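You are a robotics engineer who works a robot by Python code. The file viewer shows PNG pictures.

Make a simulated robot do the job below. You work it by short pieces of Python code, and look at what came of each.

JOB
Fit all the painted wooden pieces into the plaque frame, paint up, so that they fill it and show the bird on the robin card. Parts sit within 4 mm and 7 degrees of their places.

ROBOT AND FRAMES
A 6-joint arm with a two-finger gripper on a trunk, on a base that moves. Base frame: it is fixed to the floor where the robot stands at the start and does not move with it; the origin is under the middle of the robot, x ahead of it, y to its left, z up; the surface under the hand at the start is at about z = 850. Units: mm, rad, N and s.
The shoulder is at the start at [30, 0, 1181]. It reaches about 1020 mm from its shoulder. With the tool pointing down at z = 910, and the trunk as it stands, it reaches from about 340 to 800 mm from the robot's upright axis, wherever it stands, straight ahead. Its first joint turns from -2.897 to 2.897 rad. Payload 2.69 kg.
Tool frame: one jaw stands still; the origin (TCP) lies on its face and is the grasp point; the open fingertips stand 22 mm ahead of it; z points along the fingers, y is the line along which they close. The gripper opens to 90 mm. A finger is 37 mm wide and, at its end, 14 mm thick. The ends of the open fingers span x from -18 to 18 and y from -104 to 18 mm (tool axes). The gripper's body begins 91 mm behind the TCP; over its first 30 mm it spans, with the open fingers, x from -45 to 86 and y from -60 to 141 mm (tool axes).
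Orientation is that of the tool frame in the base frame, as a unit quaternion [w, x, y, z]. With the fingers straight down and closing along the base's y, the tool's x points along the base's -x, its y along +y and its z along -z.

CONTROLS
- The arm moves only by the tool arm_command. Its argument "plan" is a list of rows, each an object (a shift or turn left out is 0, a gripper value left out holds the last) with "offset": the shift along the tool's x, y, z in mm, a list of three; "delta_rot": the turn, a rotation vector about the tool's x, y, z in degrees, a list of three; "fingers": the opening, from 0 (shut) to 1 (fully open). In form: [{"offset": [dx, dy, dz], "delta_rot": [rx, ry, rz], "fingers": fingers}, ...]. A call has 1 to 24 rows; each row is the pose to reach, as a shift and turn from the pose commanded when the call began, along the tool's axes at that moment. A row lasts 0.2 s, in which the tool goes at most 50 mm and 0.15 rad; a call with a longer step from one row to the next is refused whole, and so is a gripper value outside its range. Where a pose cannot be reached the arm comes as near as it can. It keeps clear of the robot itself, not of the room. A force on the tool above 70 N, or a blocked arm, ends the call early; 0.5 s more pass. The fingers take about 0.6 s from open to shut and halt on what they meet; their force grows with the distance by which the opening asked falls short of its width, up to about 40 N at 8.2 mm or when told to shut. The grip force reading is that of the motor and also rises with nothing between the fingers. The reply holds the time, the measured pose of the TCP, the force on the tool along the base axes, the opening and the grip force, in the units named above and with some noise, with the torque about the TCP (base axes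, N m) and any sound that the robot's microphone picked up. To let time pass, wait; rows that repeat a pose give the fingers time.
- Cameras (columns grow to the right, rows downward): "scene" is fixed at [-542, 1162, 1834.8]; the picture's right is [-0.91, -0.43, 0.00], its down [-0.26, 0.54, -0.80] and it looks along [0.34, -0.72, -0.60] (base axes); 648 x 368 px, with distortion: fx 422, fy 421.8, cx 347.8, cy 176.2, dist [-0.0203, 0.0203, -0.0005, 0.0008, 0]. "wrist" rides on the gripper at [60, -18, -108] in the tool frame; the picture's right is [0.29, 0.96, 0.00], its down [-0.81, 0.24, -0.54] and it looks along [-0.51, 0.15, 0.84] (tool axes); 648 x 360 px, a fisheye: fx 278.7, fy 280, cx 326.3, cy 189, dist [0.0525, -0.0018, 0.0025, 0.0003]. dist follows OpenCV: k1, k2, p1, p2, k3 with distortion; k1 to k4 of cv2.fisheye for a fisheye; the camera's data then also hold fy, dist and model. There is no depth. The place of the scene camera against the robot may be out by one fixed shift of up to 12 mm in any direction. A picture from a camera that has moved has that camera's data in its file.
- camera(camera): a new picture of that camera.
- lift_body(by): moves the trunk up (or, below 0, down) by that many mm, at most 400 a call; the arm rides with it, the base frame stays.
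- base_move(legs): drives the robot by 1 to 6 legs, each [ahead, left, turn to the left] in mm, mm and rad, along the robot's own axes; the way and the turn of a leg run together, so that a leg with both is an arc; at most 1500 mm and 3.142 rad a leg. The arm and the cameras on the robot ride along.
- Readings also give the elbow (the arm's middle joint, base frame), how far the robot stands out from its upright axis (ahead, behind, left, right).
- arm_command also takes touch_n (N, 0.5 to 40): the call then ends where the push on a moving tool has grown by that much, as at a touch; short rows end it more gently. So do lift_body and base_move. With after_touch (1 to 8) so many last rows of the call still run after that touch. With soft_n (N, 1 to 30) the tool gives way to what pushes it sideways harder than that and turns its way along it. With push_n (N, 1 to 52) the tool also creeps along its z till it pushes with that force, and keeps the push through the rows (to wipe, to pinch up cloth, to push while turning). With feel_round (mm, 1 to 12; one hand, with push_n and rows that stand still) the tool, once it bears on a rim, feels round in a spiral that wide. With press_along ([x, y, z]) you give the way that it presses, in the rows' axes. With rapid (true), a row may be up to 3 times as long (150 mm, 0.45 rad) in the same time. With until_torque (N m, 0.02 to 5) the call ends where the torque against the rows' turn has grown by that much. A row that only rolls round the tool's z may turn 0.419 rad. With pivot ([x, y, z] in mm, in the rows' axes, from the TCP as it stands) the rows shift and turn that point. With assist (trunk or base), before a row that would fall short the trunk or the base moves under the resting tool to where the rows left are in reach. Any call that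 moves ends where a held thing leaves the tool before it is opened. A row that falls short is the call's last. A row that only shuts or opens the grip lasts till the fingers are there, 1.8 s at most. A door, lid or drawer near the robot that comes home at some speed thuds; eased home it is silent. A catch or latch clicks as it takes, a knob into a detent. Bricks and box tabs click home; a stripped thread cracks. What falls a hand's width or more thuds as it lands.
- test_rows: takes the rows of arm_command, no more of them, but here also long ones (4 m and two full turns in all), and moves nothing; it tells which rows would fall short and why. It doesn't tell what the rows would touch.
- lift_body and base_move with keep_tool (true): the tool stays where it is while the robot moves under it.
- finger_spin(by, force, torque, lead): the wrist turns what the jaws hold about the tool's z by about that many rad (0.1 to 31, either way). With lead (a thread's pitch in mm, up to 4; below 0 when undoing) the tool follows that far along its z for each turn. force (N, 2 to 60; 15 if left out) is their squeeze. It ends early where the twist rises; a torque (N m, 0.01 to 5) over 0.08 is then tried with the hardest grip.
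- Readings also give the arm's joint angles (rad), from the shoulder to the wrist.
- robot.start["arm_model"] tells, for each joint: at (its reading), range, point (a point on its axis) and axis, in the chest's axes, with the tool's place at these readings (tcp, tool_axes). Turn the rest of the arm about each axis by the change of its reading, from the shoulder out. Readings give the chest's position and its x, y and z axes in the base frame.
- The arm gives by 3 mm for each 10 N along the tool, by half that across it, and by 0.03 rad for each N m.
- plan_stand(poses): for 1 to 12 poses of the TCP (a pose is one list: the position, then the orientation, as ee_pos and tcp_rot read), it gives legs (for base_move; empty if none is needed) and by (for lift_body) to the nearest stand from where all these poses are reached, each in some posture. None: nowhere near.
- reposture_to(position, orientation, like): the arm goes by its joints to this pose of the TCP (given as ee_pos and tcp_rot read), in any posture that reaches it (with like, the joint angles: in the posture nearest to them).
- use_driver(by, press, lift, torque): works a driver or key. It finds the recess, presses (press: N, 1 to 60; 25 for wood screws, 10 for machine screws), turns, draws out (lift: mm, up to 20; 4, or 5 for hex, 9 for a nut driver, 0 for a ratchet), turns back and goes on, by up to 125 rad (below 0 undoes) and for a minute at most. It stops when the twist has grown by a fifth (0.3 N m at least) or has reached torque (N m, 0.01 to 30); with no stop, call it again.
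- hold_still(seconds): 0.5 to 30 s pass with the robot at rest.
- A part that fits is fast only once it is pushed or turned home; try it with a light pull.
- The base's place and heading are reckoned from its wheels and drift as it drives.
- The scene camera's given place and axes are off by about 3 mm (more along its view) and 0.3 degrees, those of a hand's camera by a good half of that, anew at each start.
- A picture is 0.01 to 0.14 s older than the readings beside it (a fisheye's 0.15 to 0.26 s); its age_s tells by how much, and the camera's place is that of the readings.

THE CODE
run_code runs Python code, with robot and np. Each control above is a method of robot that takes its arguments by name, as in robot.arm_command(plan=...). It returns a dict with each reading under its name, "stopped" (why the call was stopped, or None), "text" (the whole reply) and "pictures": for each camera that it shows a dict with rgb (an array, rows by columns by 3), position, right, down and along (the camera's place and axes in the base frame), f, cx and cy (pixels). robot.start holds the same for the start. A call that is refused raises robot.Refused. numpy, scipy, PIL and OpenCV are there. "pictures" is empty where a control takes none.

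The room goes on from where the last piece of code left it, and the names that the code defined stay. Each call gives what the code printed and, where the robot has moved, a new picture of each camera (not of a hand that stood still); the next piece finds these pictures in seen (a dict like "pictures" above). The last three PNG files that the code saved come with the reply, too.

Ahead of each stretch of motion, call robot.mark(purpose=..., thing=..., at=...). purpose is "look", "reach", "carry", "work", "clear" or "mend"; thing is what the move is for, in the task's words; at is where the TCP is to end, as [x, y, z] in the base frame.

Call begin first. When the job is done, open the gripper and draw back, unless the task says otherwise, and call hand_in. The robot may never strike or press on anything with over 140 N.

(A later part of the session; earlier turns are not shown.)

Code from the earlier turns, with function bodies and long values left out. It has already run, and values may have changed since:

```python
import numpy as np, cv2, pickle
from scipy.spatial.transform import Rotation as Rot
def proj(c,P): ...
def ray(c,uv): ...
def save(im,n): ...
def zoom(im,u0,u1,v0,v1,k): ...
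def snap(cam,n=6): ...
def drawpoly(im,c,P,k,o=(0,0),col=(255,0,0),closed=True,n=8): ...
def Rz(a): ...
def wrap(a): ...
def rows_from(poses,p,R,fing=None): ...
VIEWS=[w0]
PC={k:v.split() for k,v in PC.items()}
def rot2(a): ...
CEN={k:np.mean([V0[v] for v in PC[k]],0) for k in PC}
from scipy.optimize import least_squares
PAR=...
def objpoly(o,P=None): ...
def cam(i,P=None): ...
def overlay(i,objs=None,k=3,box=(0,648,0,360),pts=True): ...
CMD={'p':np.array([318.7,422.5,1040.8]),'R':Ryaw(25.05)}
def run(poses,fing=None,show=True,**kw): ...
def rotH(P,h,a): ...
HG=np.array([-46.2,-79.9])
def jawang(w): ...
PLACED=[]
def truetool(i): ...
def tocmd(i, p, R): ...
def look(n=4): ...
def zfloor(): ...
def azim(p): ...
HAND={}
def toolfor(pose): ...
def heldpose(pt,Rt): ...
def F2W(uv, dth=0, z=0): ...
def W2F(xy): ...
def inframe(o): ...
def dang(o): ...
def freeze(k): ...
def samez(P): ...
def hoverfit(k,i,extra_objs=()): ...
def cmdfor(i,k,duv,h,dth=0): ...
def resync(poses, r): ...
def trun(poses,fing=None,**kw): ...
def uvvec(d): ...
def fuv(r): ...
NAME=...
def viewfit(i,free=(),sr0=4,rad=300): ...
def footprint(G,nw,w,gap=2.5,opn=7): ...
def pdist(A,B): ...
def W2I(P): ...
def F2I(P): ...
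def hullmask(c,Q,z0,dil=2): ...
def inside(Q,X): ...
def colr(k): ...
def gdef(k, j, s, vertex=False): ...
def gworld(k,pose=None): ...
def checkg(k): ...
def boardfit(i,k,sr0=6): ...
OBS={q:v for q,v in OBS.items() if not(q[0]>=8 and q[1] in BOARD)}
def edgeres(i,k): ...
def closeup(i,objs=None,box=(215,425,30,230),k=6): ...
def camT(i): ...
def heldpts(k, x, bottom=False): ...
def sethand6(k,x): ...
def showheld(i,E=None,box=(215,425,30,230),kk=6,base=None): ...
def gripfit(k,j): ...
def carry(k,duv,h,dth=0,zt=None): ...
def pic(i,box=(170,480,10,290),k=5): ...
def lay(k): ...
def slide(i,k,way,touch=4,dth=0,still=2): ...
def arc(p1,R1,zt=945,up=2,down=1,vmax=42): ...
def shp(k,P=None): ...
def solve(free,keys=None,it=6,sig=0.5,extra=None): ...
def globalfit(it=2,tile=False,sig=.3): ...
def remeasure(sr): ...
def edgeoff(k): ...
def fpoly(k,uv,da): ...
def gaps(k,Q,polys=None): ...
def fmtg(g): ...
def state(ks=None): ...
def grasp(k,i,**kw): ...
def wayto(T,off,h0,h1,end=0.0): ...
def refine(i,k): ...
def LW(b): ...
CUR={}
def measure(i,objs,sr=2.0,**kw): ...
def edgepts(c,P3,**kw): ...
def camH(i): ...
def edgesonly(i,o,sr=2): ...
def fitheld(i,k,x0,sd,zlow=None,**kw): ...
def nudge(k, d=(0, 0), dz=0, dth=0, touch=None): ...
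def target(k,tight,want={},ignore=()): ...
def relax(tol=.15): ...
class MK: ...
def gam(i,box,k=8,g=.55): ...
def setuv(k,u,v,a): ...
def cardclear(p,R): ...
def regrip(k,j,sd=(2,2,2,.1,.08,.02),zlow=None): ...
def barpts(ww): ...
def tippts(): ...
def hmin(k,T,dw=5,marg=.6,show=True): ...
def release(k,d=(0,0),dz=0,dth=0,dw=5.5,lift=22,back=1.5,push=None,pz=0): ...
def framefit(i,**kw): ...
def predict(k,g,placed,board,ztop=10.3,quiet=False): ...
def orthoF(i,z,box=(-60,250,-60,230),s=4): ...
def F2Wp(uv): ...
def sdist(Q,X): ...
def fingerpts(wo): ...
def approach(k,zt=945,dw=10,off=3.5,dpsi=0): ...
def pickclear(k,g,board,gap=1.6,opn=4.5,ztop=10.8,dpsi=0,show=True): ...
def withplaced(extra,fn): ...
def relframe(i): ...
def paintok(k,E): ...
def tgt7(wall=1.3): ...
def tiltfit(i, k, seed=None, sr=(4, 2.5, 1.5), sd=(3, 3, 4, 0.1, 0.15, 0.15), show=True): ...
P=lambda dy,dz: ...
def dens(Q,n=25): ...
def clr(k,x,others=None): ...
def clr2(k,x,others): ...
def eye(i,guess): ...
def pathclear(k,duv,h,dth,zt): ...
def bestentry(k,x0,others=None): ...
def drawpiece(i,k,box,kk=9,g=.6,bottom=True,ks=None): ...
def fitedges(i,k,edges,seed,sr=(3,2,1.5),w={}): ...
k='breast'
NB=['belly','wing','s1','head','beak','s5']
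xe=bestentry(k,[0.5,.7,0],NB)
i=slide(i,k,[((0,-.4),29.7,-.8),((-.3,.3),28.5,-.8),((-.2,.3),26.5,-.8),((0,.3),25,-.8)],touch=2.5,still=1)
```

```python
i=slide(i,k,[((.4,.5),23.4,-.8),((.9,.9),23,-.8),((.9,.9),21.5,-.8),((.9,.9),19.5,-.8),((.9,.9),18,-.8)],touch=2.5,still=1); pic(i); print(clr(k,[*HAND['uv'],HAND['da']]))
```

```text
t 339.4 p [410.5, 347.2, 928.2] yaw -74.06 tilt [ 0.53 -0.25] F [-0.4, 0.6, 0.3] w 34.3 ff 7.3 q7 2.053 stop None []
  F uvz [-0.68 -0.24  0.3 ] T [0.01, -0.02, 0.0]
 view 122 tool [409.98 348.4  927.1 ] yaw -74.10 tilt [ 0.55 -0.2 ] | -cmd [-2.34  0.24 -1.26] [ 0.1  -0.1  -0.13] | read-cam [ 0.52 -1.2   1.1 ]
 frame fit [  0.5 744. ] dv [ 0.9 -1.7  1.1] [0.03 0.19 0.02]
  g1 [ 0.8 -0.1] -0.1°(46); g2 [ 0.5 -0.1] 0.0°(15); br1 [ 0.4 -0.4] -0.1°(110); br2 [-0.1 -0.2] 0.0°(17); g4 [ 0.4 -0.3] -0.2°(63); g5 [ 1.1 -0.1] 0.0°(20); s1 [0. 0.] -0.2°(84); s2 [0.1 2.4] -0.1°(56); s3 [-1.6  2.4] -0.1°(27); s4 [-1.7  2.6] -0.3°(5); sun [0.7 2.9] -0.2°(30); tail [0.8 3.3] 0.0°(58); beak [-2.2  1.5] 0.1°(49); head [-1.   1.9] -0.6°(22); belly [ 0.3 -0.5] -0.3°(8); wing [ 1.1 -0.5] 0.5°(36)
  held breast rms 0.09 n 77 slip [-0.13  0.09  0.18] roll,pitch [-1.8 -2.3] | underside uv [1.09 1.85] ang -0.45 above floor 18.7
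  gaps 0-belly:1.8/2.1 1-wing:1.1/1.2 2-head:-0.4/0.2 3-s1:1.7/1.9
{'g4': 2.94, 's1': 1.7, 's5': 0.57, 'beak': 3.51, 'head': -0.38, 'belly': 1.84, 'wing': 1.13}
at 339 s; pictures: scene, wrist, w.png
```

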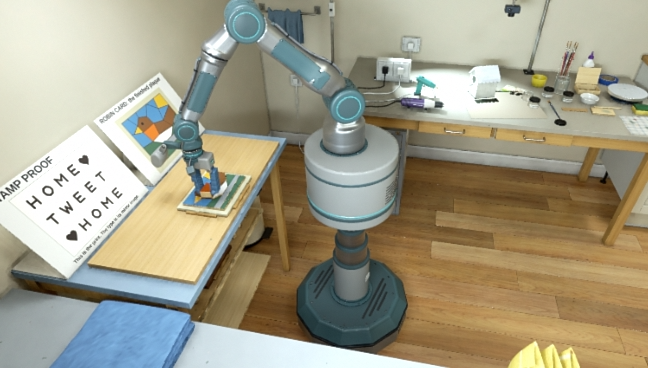

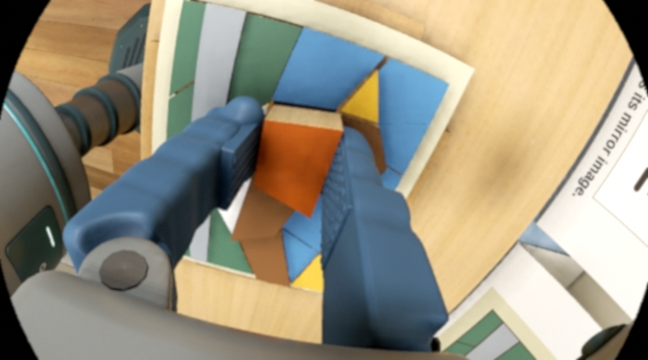

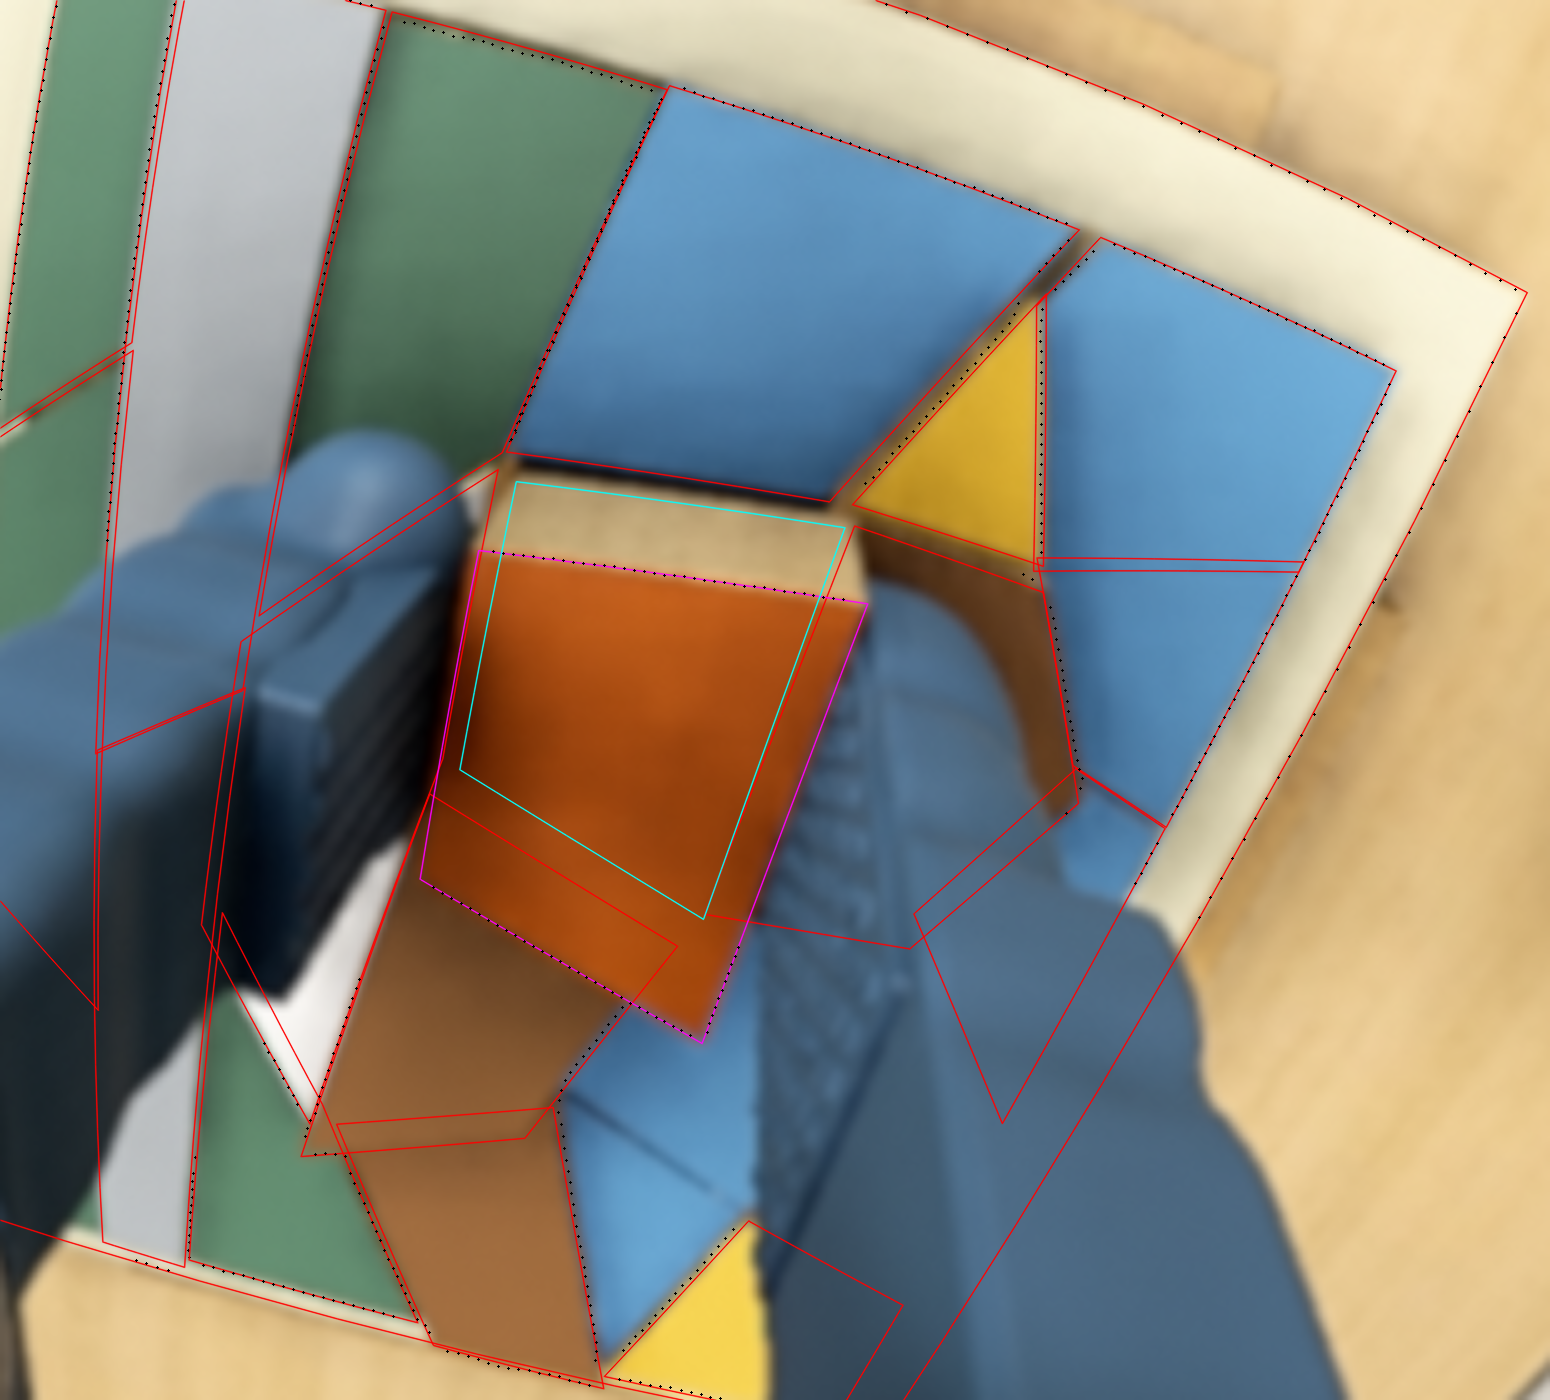

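```python
T=np.array([.9,1.1,-.6]); hm=hmin(k,T,marg=.9); print(hm)
i=slide(i,k,[((1,1.2),17.5,-.6),((.9,1.1),15.5,-.6),((.9,1.1),hm+.7,-.6),((.9,1.1),hm,-.6)],touch=2.5,still=1); pic(i); print(clr(k,[*HAND['uv'],HAND['da']]))
```

```text
hmin moving 5.1 (belly) fixed 11.6 (head)
12.541537196422405
t 340.6 p [409.0, 346.7, 922.6] yaw -74.47 tilt [0.3 0.2] F [0.3, 0.0, -0.6] w 34.3 ff 7.0 q7 2.044 stop None []
  F uvz [ 0.07  0.29 -0.6 ] T [-0.03, -0.02, 0.01]
 view 123 tool [410.29 348.16 923.23] yaw -74.55 tilt [0.24 0.12] | -cmd [-1.37  0.08  1.11] [ 0.25 -0.15 -0.43] | read-cam [-1.29 -1.46 -0.63]
 frame fit [  0.5 778. ] dv [-0.6 -1.7 -0.7] [0.08 0.21 0.  ]
  g1 [ 0.8 -0.1] -0.1°(53); g2 [ 0.5 -0.1] 0.0°(13); br1 [ 0.4 -0.4] -0.1°(111); br2 [-0.1 -0.2] 0.0°(27); g4 [ 0.4 -0.3] -0.2°(66); g5 [ 1.1 -0.1] 0.0°(21); s1 [0. 0.] -0.2°(86); s2 [0.1 2.4] -0.1°(57); s3 [-1.6  2.4] -0.1°(28); s4 [-1.7  2.6] -0.3°(4); sun [0.7 2.9] -0.2°(29); tail [0.8 3.3] 0.0°(57); beak [-2.2  1.5] 0.1°(45); head [-1.   1.9] -0.6°(23); belly [ 0.3 -0.5] -0.3°(11); wing [ 1.1 -0.5] 0.5°(47)
  held breast rms 0.09 n 75 slip [ 0.05  0.11 -0.11] roll,pitch [-1.7 -2.7] | underside uv [1.   0.68] ang -0.87 above floor 12.9
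  gaps 0-belly:0.8/0.8 1-wing:0.9/0.7 2-head:1.0/1.2 3-s1:1.6/1.6
{'g4': 1.94, 's1': 1.58, 's5': 1.88, 'beak': 3.6, 'head': 1.0, 'belly': 0.77, 'wing': 0.74}
at 341 s; pictures: scene, wrist, w.png
```

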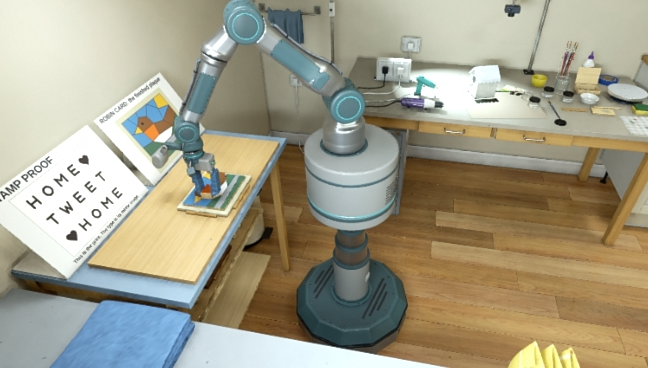

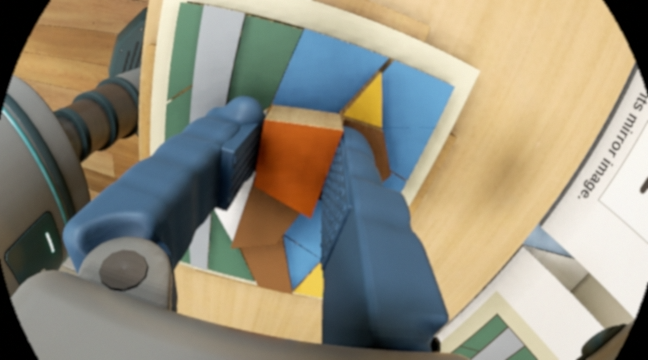

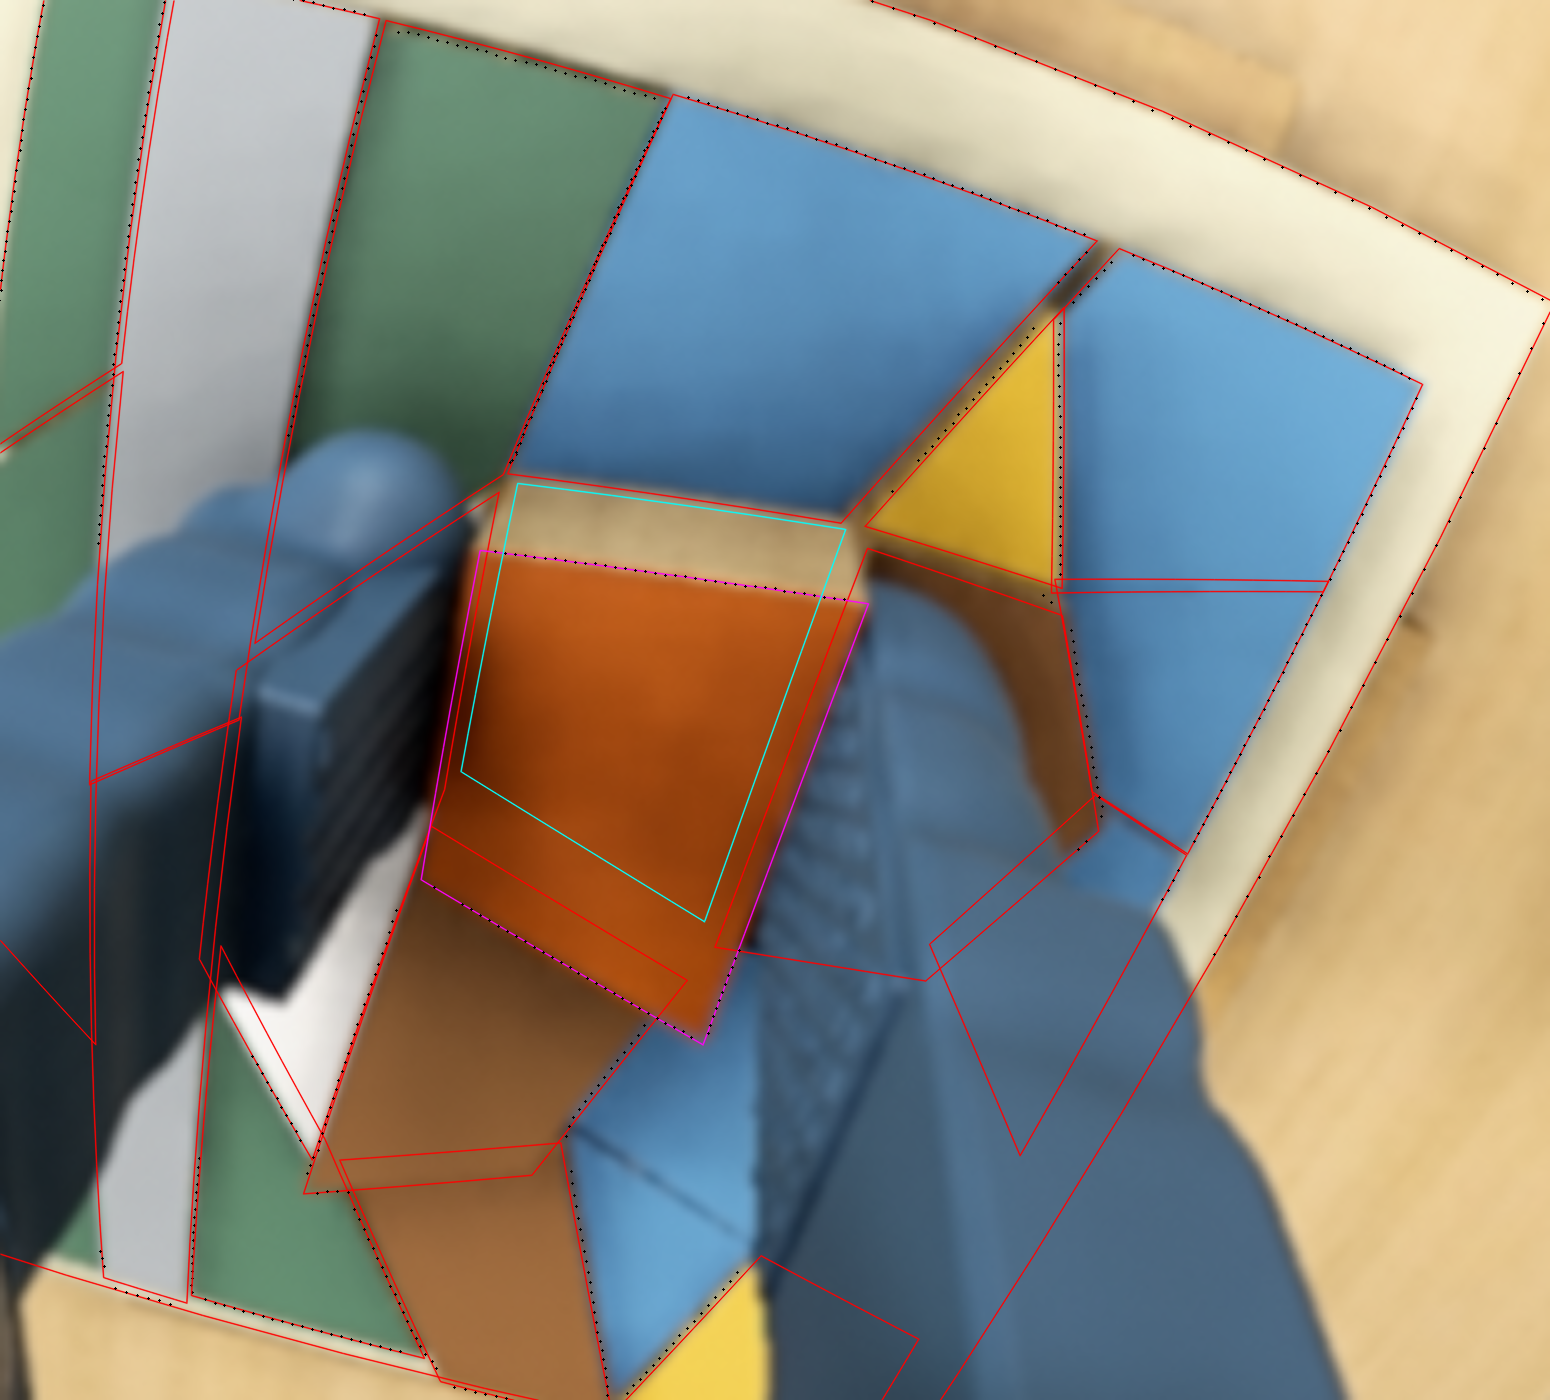

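```python
i=release(k,dw=5,lift=32,back=1.5); pic(i); x=fitedges(i,k,[0,1,2,3],np.array([.8,.5,0])); x=tiltfit(i,k,np.array([.8,.5,0]),show=False)
```

```text
t 342.4 p [410.3, 347.3, 952.5] yaw -74.47 tilt [0.23 0.11] F [0.9, -0.2, -0.9] w 39.1 ff 0.1 q7 2.042 stop None []
 view 124 tool [412.58 349.07 953.92] yaw -74.50 tilt [0.21 0.11] | -cmd [-0.52  0.58 -0.19] [ 0.24 -0.12 -0.37] | read-cam [-2.28 -1.77 -1.42]
 frame fit [  0.51 765.  ] dv [-0.5 -1.4 -1.5] [ 0.07  0.25 -0.07]
  g1 [ 0.8 -0.1] -0.1°(48); g2 [ 0.5 -0.1] 0.0°(11); br1 [ 0.4 -0.4] -0.1°(97); br2 [-0.1 -0.2] 0.0°(23); g4 [ 0.4 -0.3] -0.2°(54); g5 [ 1.1 -0.1] 0.0°(19); s1 [0. 0.] -0.2°(69); s2 [0.1 2.4] -0.1°(48); s3 [-1.6  2.5] -0.1°(24); s4 [-1.7  2.7] -0.3°(8); sun [0.7 2.9] -0.2°(28); tail [0.8 3.3] 0.0°(57); beak [-2.2  1.5] 0.1°(41); head [-1.   1.9] -0.6°(22); belly [ 0.3 -0.5] -0.3°(12); wing [ 1.1 -0.5] 0.5°(68); breast [1.  0.4] -0.9°(34)
 frame fit [  0.49 750.  ] dv [-0.6 -1.4 -1.5] [ 0.07  0.23 -0.07]
  g1 [ 0.8 -0.1] -0.1°(48); g2 [ 0.5 -0.1] 0.0°(11); br1 [ 0.4 -0.4] -0.1°(97); br2 [-0.1 -0.2] 0.0°(23); g4 [ 0.4 -0.3] -0.2°(54); g5 [ 1.1 -0.1] 0.0°(19); s1 [0. 0.] -0.2°(69); s2 [0.1 2.4] -0.1°(48); s3 [-1.6  2.5] -0.2°(24); s4 [-1.7  2.8] -0.4°(8); sun [0.7 2.9] -0.2°(28); tail [0.8 3.3] 0.0°(57); beak [-2.2  1.5] 0.1°(41); head [-1.   1.9] -0.6°(22); belly [ 0.3 -0.5] -0.3°(12); wing [ 1.1 -0.5] 0.5°(68); breast [1.  0.3] -0.8°(19)
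breast [ 2.19 -0.19  6.51] {np.int64(0): (21, 0.16), np.int64(1): (24, 0.04), np.int64(2): (13, 0.12)}
breast uv [-0.7  1.4] ang 1.8 corner heights over nominal [17.1  8.9  2.1 13.8] rms 0.25 [21 24 32] sd z 0.8
at 342 s; pictures: scene, wrist, w.png
```

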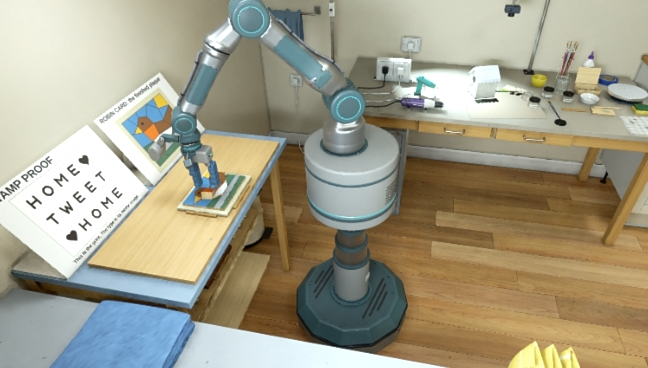

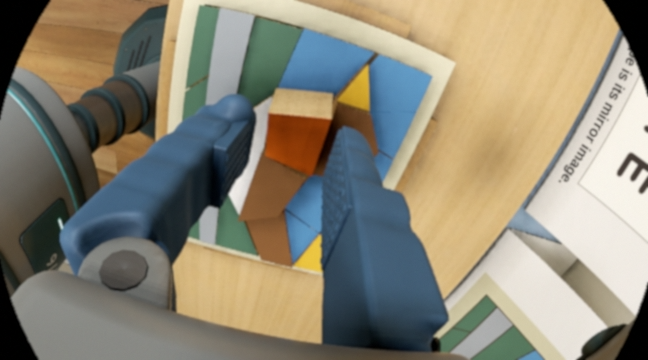

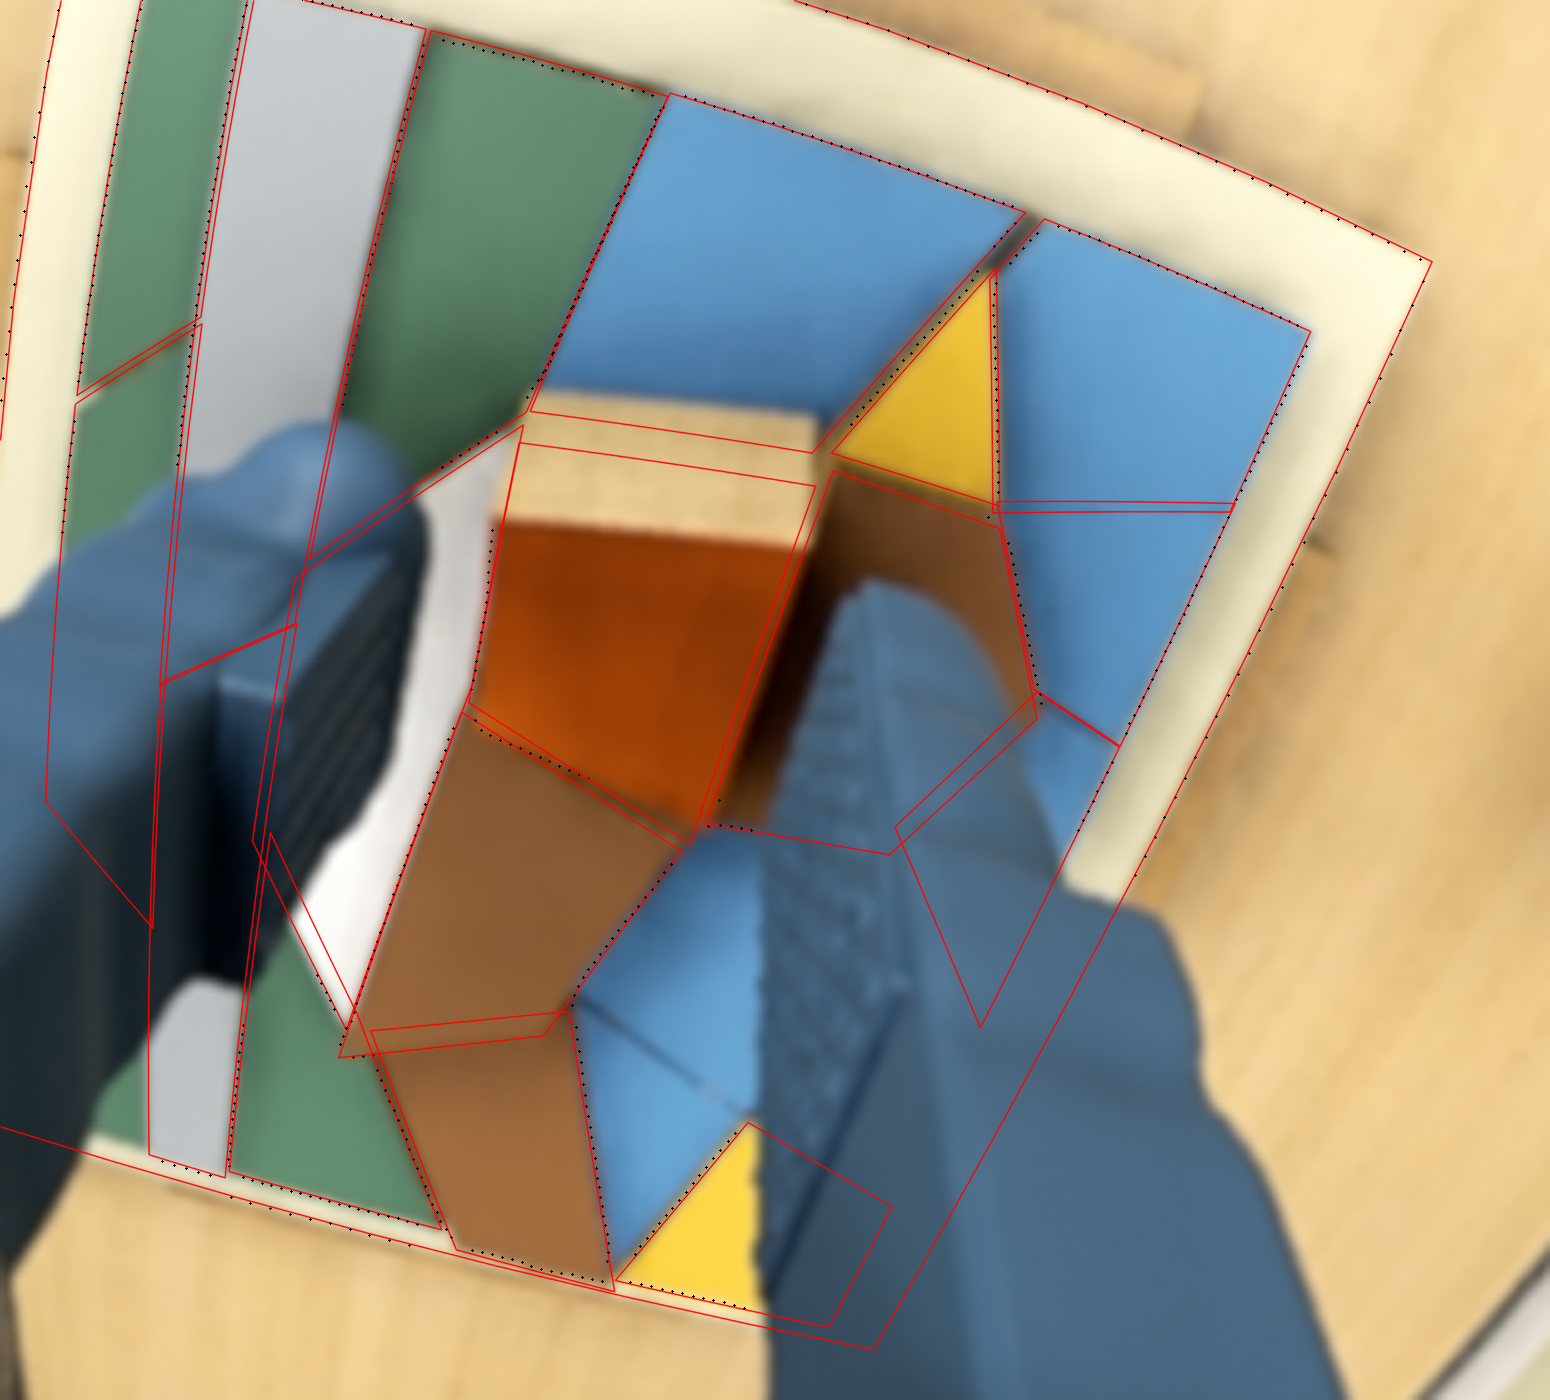

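```python
c=cam(i); L=shp(k); print(PC[k])
z2p=lambda q:np.array([170+(q[0]+.5)/5-.5,10+(q[1]+.5)/5-.5])
top=np.array([z2p(q) for q in[(492,520),(465,708),(700,838),(815,548)]]); bot={0:z2p((538,388)),3:z2p((818,415))}
def P6(x,z=0): return np.c_[L,np.full(len(L),z)]@(Rot.from_rotvec([x[4],x[5],0]).as_matrix()@Rz(x[3])).T+x[:3]
p=F2W(CEN[k]+[1,.5],0,zfloor()+26+8); x0=np.r_[p[:2],p[3],p[2],0,0]
def res(x): return np.r_[(proj(c,P6(x))-top).ravel(),np.concatenate([proj(c,P6(x,-26))[j]-q for j,q in bot.items()])]
so=least_squares(res,x0); x=so.x; print(res(x).round(1))
def rep6(x):
    for z in(0,-26):
        Q=P6(x,z); print('  uvh',np.c_[W2F(Q),Q[:,2]-zfloor()].round(1).tolist())
    print('  tilt',np.degrees(x[4:]@rot2(PAR['fr'][2])).round(1),'yaw',round(wrap(np.degrees(x[3]-PAR['fr'][2])),1))
rep6(x)
def fit6(i,x,sr=(3,2,1.5),extra=None):
    c=cam(i)
    for s in sr:
        CUR['k']=k; E=edgepts(c,P6(x),sr=s,mask=VIEWS[i]['mask']); E=E[paintok(k,E)]; CUR['k']=None; jj=E[:,0].astype(int); rr=ray(c,E[:,1:3]); x0=x.copy()
        def res(x):
            Q=P6(x)-c['position']; N=np.cross(Q,np.roll(Q,-1,0)); N/=np.linalg.norm(N,axis=1)[:,None]; r=(N[jj]*rr).sum(1)*279
            return np.r_[np.sign(r)*np.sqrt(np.log1p((r/.4)**2))*.5,(x-x0)/np.array([3,3,3,.1,.1,.1]),extra(x) if extra else []]
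        x=least_squares(res,x,x_scale=[1,1,1,.02,.02,.02]).x
    print(np.bincount(jj)); return x,E
x6,E=fit6(i,x,extra=lambda x:np.concatenate([proj(c,P6(x,-26))[j]-q for j,q in bot.items()])*2); rep6(x6)
for o in('s1','head','wing','belly','beak','s5'): print(o,inframe(o).round(1).tolist())
b=(240,360,70,195); im=zoom((255*(c['rgb']/255.)**.7).astype(np.uint8),*b,10); o0=np.array([b[0],b[2]]); drawpoly(im,c,P6(x6),10,o0); drawpoly(im,c,P6(x6,-26),10,o0); save(im,'w.png')
pt,Rt=truetool(i); print('TCP',W2F(pt),pt[2]-zfloor()); print(((P6(x6)-pt)@Rt).round(1))
s=snap('scene'); save(zoom(s['rgb'],165,265,150,225,10),'z.png')
```

```text
['D1', 'D2', 'E2', 'E1']
[-0.  -1.8  1.   2.6 -0.3 -1.7 -0.6  0.7 -0.8 -0.9  0.6  1.1]
  uvh [[48.8, 62.4, 41.1], [82.1, 64.5, 27.9], [91.8, 98.5, 22.0], [42.6, 98.3, 41.3]]
  uvh [[39.3, 60.9, 16.9], [72.6, 63.0, 3.7], [82.3, 97.0, -2.2], [33.1, 96.8, 17.1]]
  tilt [-3.4 21.4] yaw 0.5
[19 23 28 30]
  uvh [[49.4, 62.3, 40.6], [82.7, 65.5, 27.9], [91.5, 99.9, 22.5], [42.1, 98.0, 41.2]]
  uvh [[40.2, 60.9, 16.3], [73.6, 64.1, 3.6], [82.3, 98.4, -1.8], [32.9, 96.5, 16.9]]
  tilt [-3.3 20.6] yaw 2.2
s1 [[0.2, 66.9], [43.1, 61.2], [37.7, 97.1], [0.2, 111.8]]
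head [[37.2, 99.5], [89.4, 98.8], [86.2, 124.8], [60.2, 136.3], [37.4, 121.6]]
wing [[81.1, 63.1], [144.6, 55.4], [129.7, 85.4], [92.3, 96.4]]
belly [[71.8, 36.5], [113.7, 36.1], [143.8, 55.0], [79.5, 63.1], [43.5, 61.4]]
beak [[7.4, 109.8], [35.6, 98.8], [35.1, 121.0]]
s5 [[91.5, 100.0], [128.9, 87.6], [144.5, 121.8], [118.5, 152.2], [88.2, 126.3]]
TCP [ 54.97 100.13] 81.19402910393967
[[  6.3 -37.7  40.6]
 [-27.1 -35.2  53.2]
 [-36.7  -1.1  58.6]
 [ 12.8  -1.8  40. ]]
at 342 s; pictures: w.png, z.png
```

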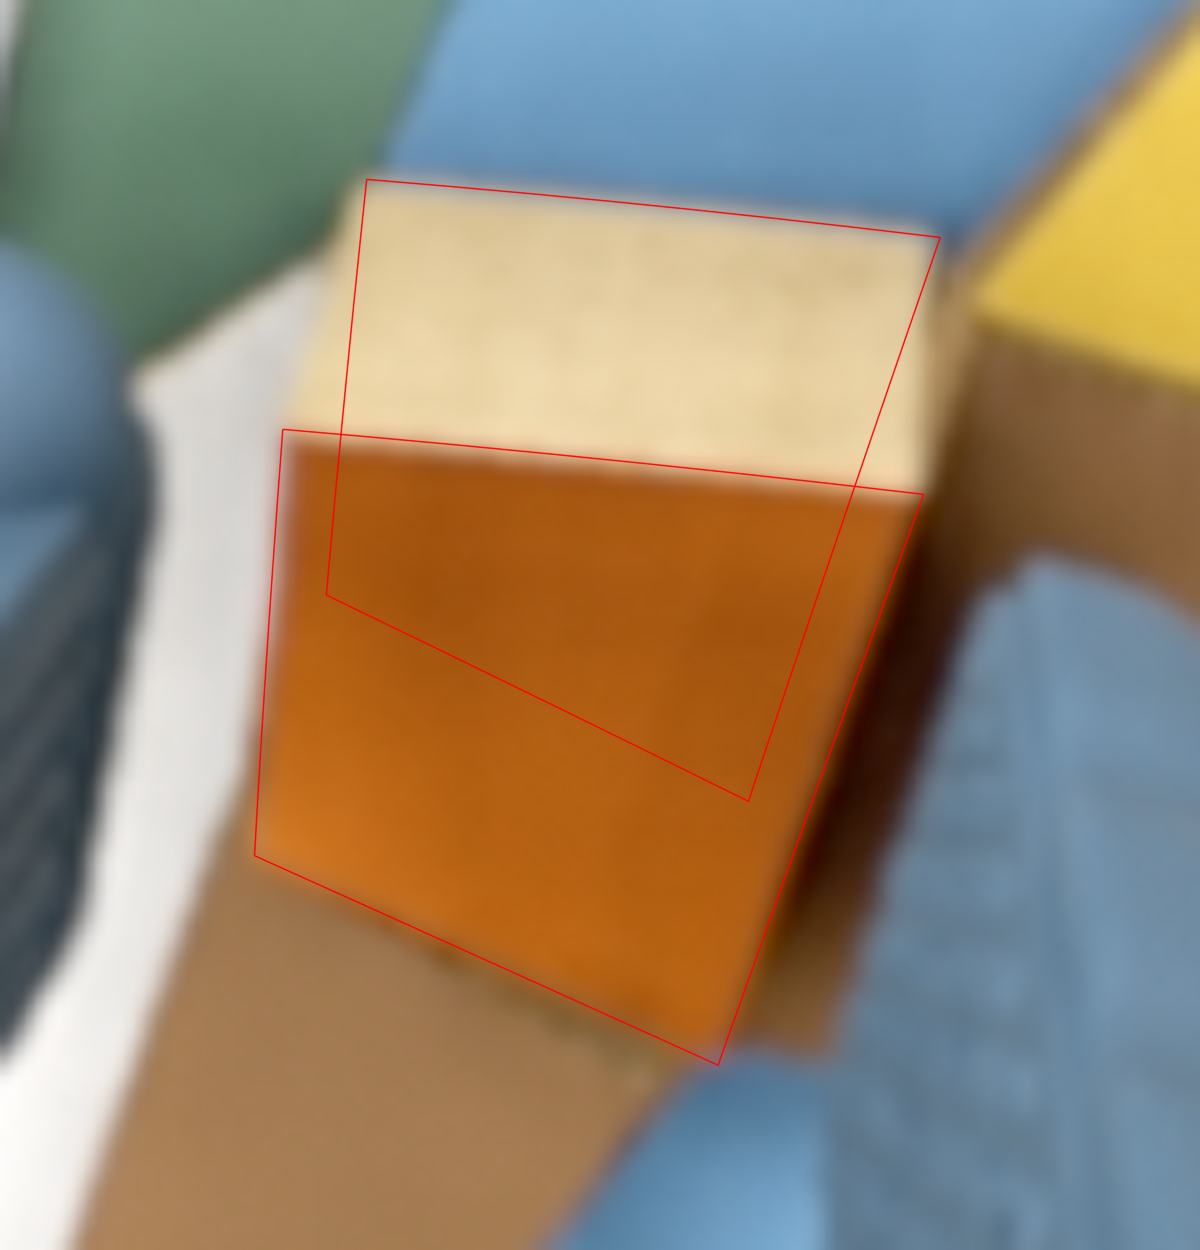

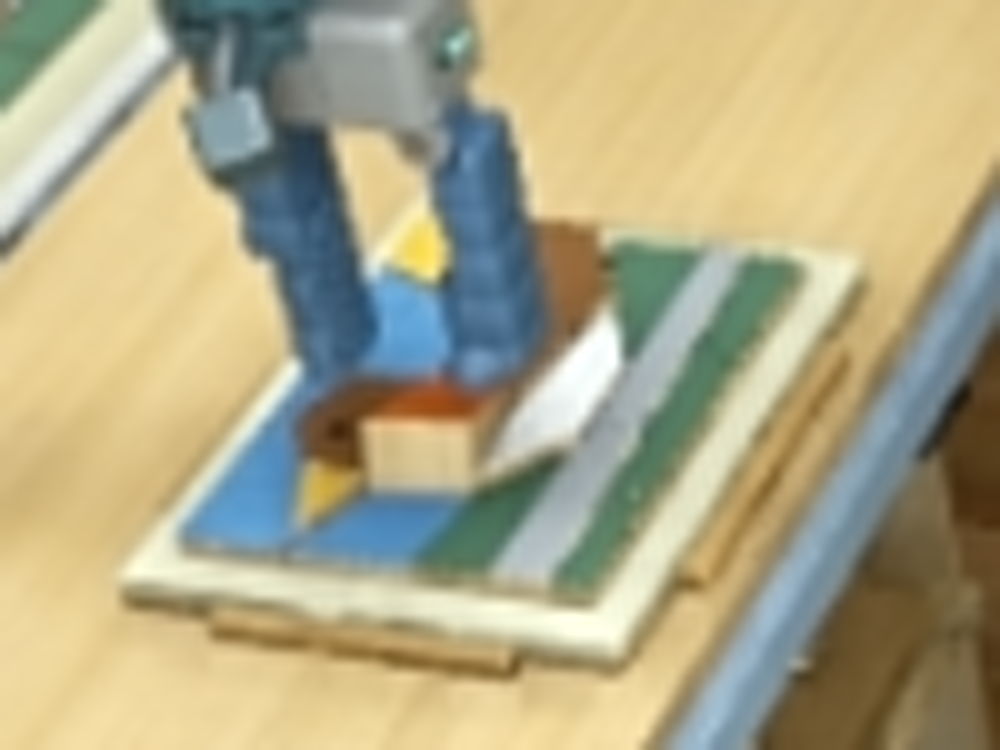

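```python
S1=inframe('s1')[[1,2]]; S1w=np.array([F2W(q)[:2] for q in S1])
def rot6(x): return Rot.from_rotvec([x[4],x[5],0]).as_matrix()@Rz(x[3])
def contact(x):
    B=P6(x,-26); n=rot6(x)[:,2]; hs=B[0,2]-((S1w-B[0,:2])@n[:2])/n[2]-zfloor()
    return np.r_[B[2,2]-zfloor(),hs.min()-16]
x6,E=fit6(i,x6,sr=(2,1.5),extra=lambda x:np.r_[np.concatenate([proj(c,P6(x,-26))[j]-q for j,q in bot.items()])*1.5,contact(x)*3]); rep6(x6); print(contact(x6))
def pframe(x):
    # origin E1 (top), ea along far edge to E2, en top normal
    Q=P6(x); n=rot6(x)[:,2]; ea=Q[2]-Q[3]; ea/=np.linalg.norm(ea); return Q[3],ea,np.cross(n,ea),n
def regpose(x,ac,phi,dbar,gap,w=36,dpsi=0):
    O,ea,ev,n=pframe(x); R=np.c_[-ea,ev,-n]@Rz(np.radians(dpsi))@Rot.from_rotvec([np.radians(phi),0,0]).as_matrix()
    K=rotH(np.array([0,-45.5,11.2]),HG,jawang(w))
    # pad face through the far top edge (+gap); bar centre dbar under the top
    p=O+ea*ac; zt=(-dbar-(R@K)@n)/(-(R[:,2]@n)); p=p-R[:,2]*zt+ev*gap
    return p,R,zt
def fingclear(p,R,w,skip=('breast',)):
    out=[]
    for P in(barpts(w),tippts()):
        X=P@R.T+p; m=[]
        for o in PLACED:
            if o in skip: continue
            ins=sdist(objpoly(o)[:,:2],X[:,:2])<.7
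            if ins.any(): m.append((round(float(X[ins,2].min()-PAR['p_'+o][3]),1),o))
        out.append(sorted(m)[:2])
    return out
for phi in(-8,0,8):
  for ac in(2,6,10):
    p,R,zt=regpose(x6,ac,phi,1.3,0); K=rotH(np.array([0,-45.5,11.2]),HG,jawang(36))
    print(phi,ac,'ztop %.1f'%zt,'TCP',W2F(p).round(1),round(p[2]-zfloor(),1),fingclear(p,R,36))
```

```text
[19 23 28 30]
  uvh [[49.0, 62.0, 41.8], [82.2, 65.5, 28.8], [90.9, 99.9, 23.9], [41.6, 97.6, 43.0]]
  uvh [[39.7, 60.9, 17.5], [72.9, 64.4, 4.6], [81.6, 98.8, -0.3], [32.3, 96.5, 18.7]]
  tilt [-2.5 21. ] yaw 2.5
[-0.31  0.17]
-8 2 ztop 16.3 TCP [49.4 96.1] 57.3 [[(4.1, 'belly'), (11.5, 'g4')], [(5.6, 'head'), (13.1, 'beak')]]
-8 6 ztop 16.3 TCP [53.1 96.3] 55.9 [[(2.6, 'belly'), (11.5, 'g4')], [(4.2, 'head'), (13.7, 'beak')]]
-8 10 ztop 16.3 TCP [56.8 96.5] 54.5 [[(1.2, 'belly'), (11.7, 'g4')], [(2.7, 'head'), (13.9, 'beak')]]
0 2 ztop 9.9 TCP [47.  98.1] 51.5 [[(4.1, 'belly'), (11.6, 'g4')], [(-0.7, 'head'), (5.7, 'beak')]]
0 6 ztop 9.9 TCP [50.8 98.3] 50.0 [[(2.6, 'belly'), (11.6, 'g4')], [(-2.1, 'head'), (6.4, 'beak')]]
0 10 ztop 9.9 TCP [54.5 98.5] 48.6 [[(1.2, 'belly'), (11.8, 'g4')], [(-3.6, 'head'), (5.9, 'beak')]]
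8 2 ztop 3.5 TCP [44.7 98.3] 45.5 [[(4.1, 'belly'), (11.4, 'g4')], [(-7.4, 'head'), (-1.0, 'beak')]]
8 6 ztop 3.5 TCP [48.4 98.5] 44.0 [[(2.6, 'belly'), (11.3, 'g4')], [(-8.9, 'head'), (-1.4, 'beak')]]
8 10 ztop 3.5 TCP [52.2 98.7] 42.6 [[(1.2, 'belly'), (11.3, 'g4')], [(-10.3, 'head'), (-1.8, 'beak')]]
at 342 s; pictures: none, as the robot has not moved
```

```python
PLACED.remove('breast')
pg,Rg,zt=regpose(x6,6,-7.5,1.3,2.8); O,ea,ev,n=pframe(x6)
ppre=pg+n*13; pc,Rc=tocmd(i,ppre,Rg)
def interp(p1,R1,fs):
    p0,R0=CMD['p'],CMD['R']; rv=Rot.from_matrix(R1@R0.T).as_rotvec()
    return [(p0+(p1-p0)*f,Rot.from_rotvec(rv*f).as_matrix()@R0) for f in fs]
poses=interp(pc,Rc,[.12,.38,.66,.9,1,1])
for p_,R_ in poses:
    X=np.vstack([barpts(45),tippts()])@R_.T+p_; print(((X-O)@n).min().round(1),(X[:,2].min()-zfloor()).round(1))
print(robot.test_rows(plan=rows_from(poses,CMD['p'],CMD['R'],None))['text'])
```

```text
12.7 55.2
9.5 51.0
6.2 45.8
3.5 40.2
2.5 38.0
2.5 38.0
every row is in reach
at 342 s; pictures: scene, wrist
```

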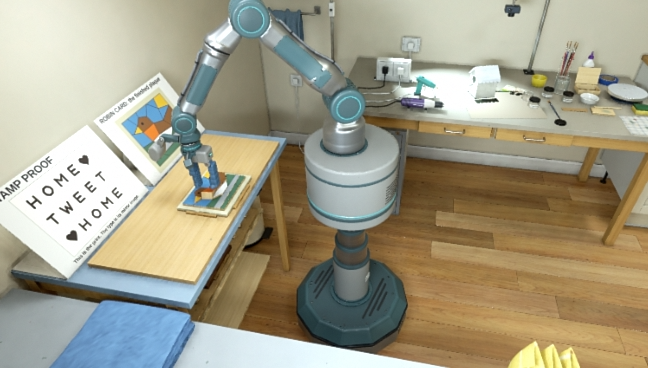

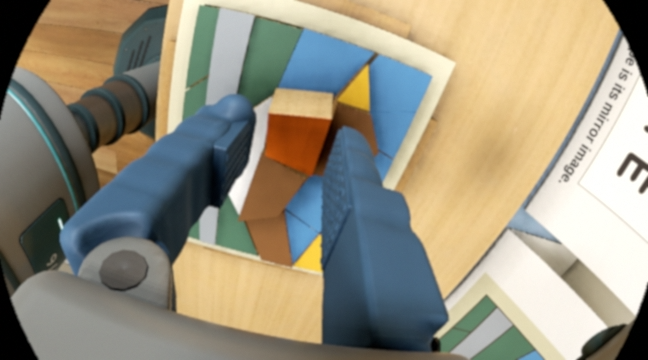

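```python
robot.mark(purpose='mend',thing=NAME[k],at=pc.tolist())
r=run(poses,[45/90]*len(poses))
j=look(5); PAR['v%d'%j]=PAR['v%d'%i].copy(); framefit(j,sr0=5)
c=cam(j); b=(200,420,40,240); im=overlay(j,[o for a,o in OBS if a==j],k=6,box=b); o0=np.array([b[0],b[2]]); drawpoly(im,c,P6(x6),6,o0); drawpoly(im,c,P6(x6,-26),6,o0); save(im,'w.png')
pt,Rt=truetool(j); print((pt-ppre).round(1),np.degrees(Rot.from_matrix(Rt@Rg.T).as_rotvec()).round(2)); print(((P6(x6)-pt)@Rt).round(1))
```

```text
t 343.8 p [411.1, 342.3, 938.9] yaw -74.28 tilt [-0.15 20.89] F [0.3, -0.3, 0.6] w 45.2 ff 0.0 q7 0.956 stop None []
 view 125 tool [411.23 345.32 939.99] yaw -74.31 tilt [-0.2  20.93] | -cmd [-2.18 -0.67 -0.52] [-0.17  0.15 -0.42] | read-cam [-0.13 -3.02 -1.09]
 frame fit [  0.42 722.  ] dv [ 0.  -1.7 -0.4] [-0.27  0.17 -0.06]
  g1 [ 0.8 -0.1] -0.1°(52); br1 [ 0.4 -0.4] -0.1°(75); br2 [-0.1 -0.2] 0.0°(45); g4 [ 0.4 -0.3] -0.2°(54); g5 [ 1.1 -0.1] 0.0°(24); s1 [0. 0.] -0.2°(66); s2 [0.1 2.4] -0.1°(43); s3 [-1.6  2.5] -0.1°(24); sun [0.7 2.9] -0.2°(40); tail [0.8 3.3] 0.0°(50); beak [-2.2  1.5] 0.1°(43); head [-1.   1.9] -0.6°(12); belly [ 0.3 -0.5] -0.3°(25); wing [ 1.1 -0.5] 0.5°(45)
[-1.  -2.3  0.9] [-0.74  0.21 -0.04]
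[[  2.  -38.5  25.6]
 [-33.8 -36.6  26.3]
 [-45.   -2.8  30.6]
 [  7.8  -2.9  30. ]]
at 344 s; pictures: scene, wrist, w.png
```

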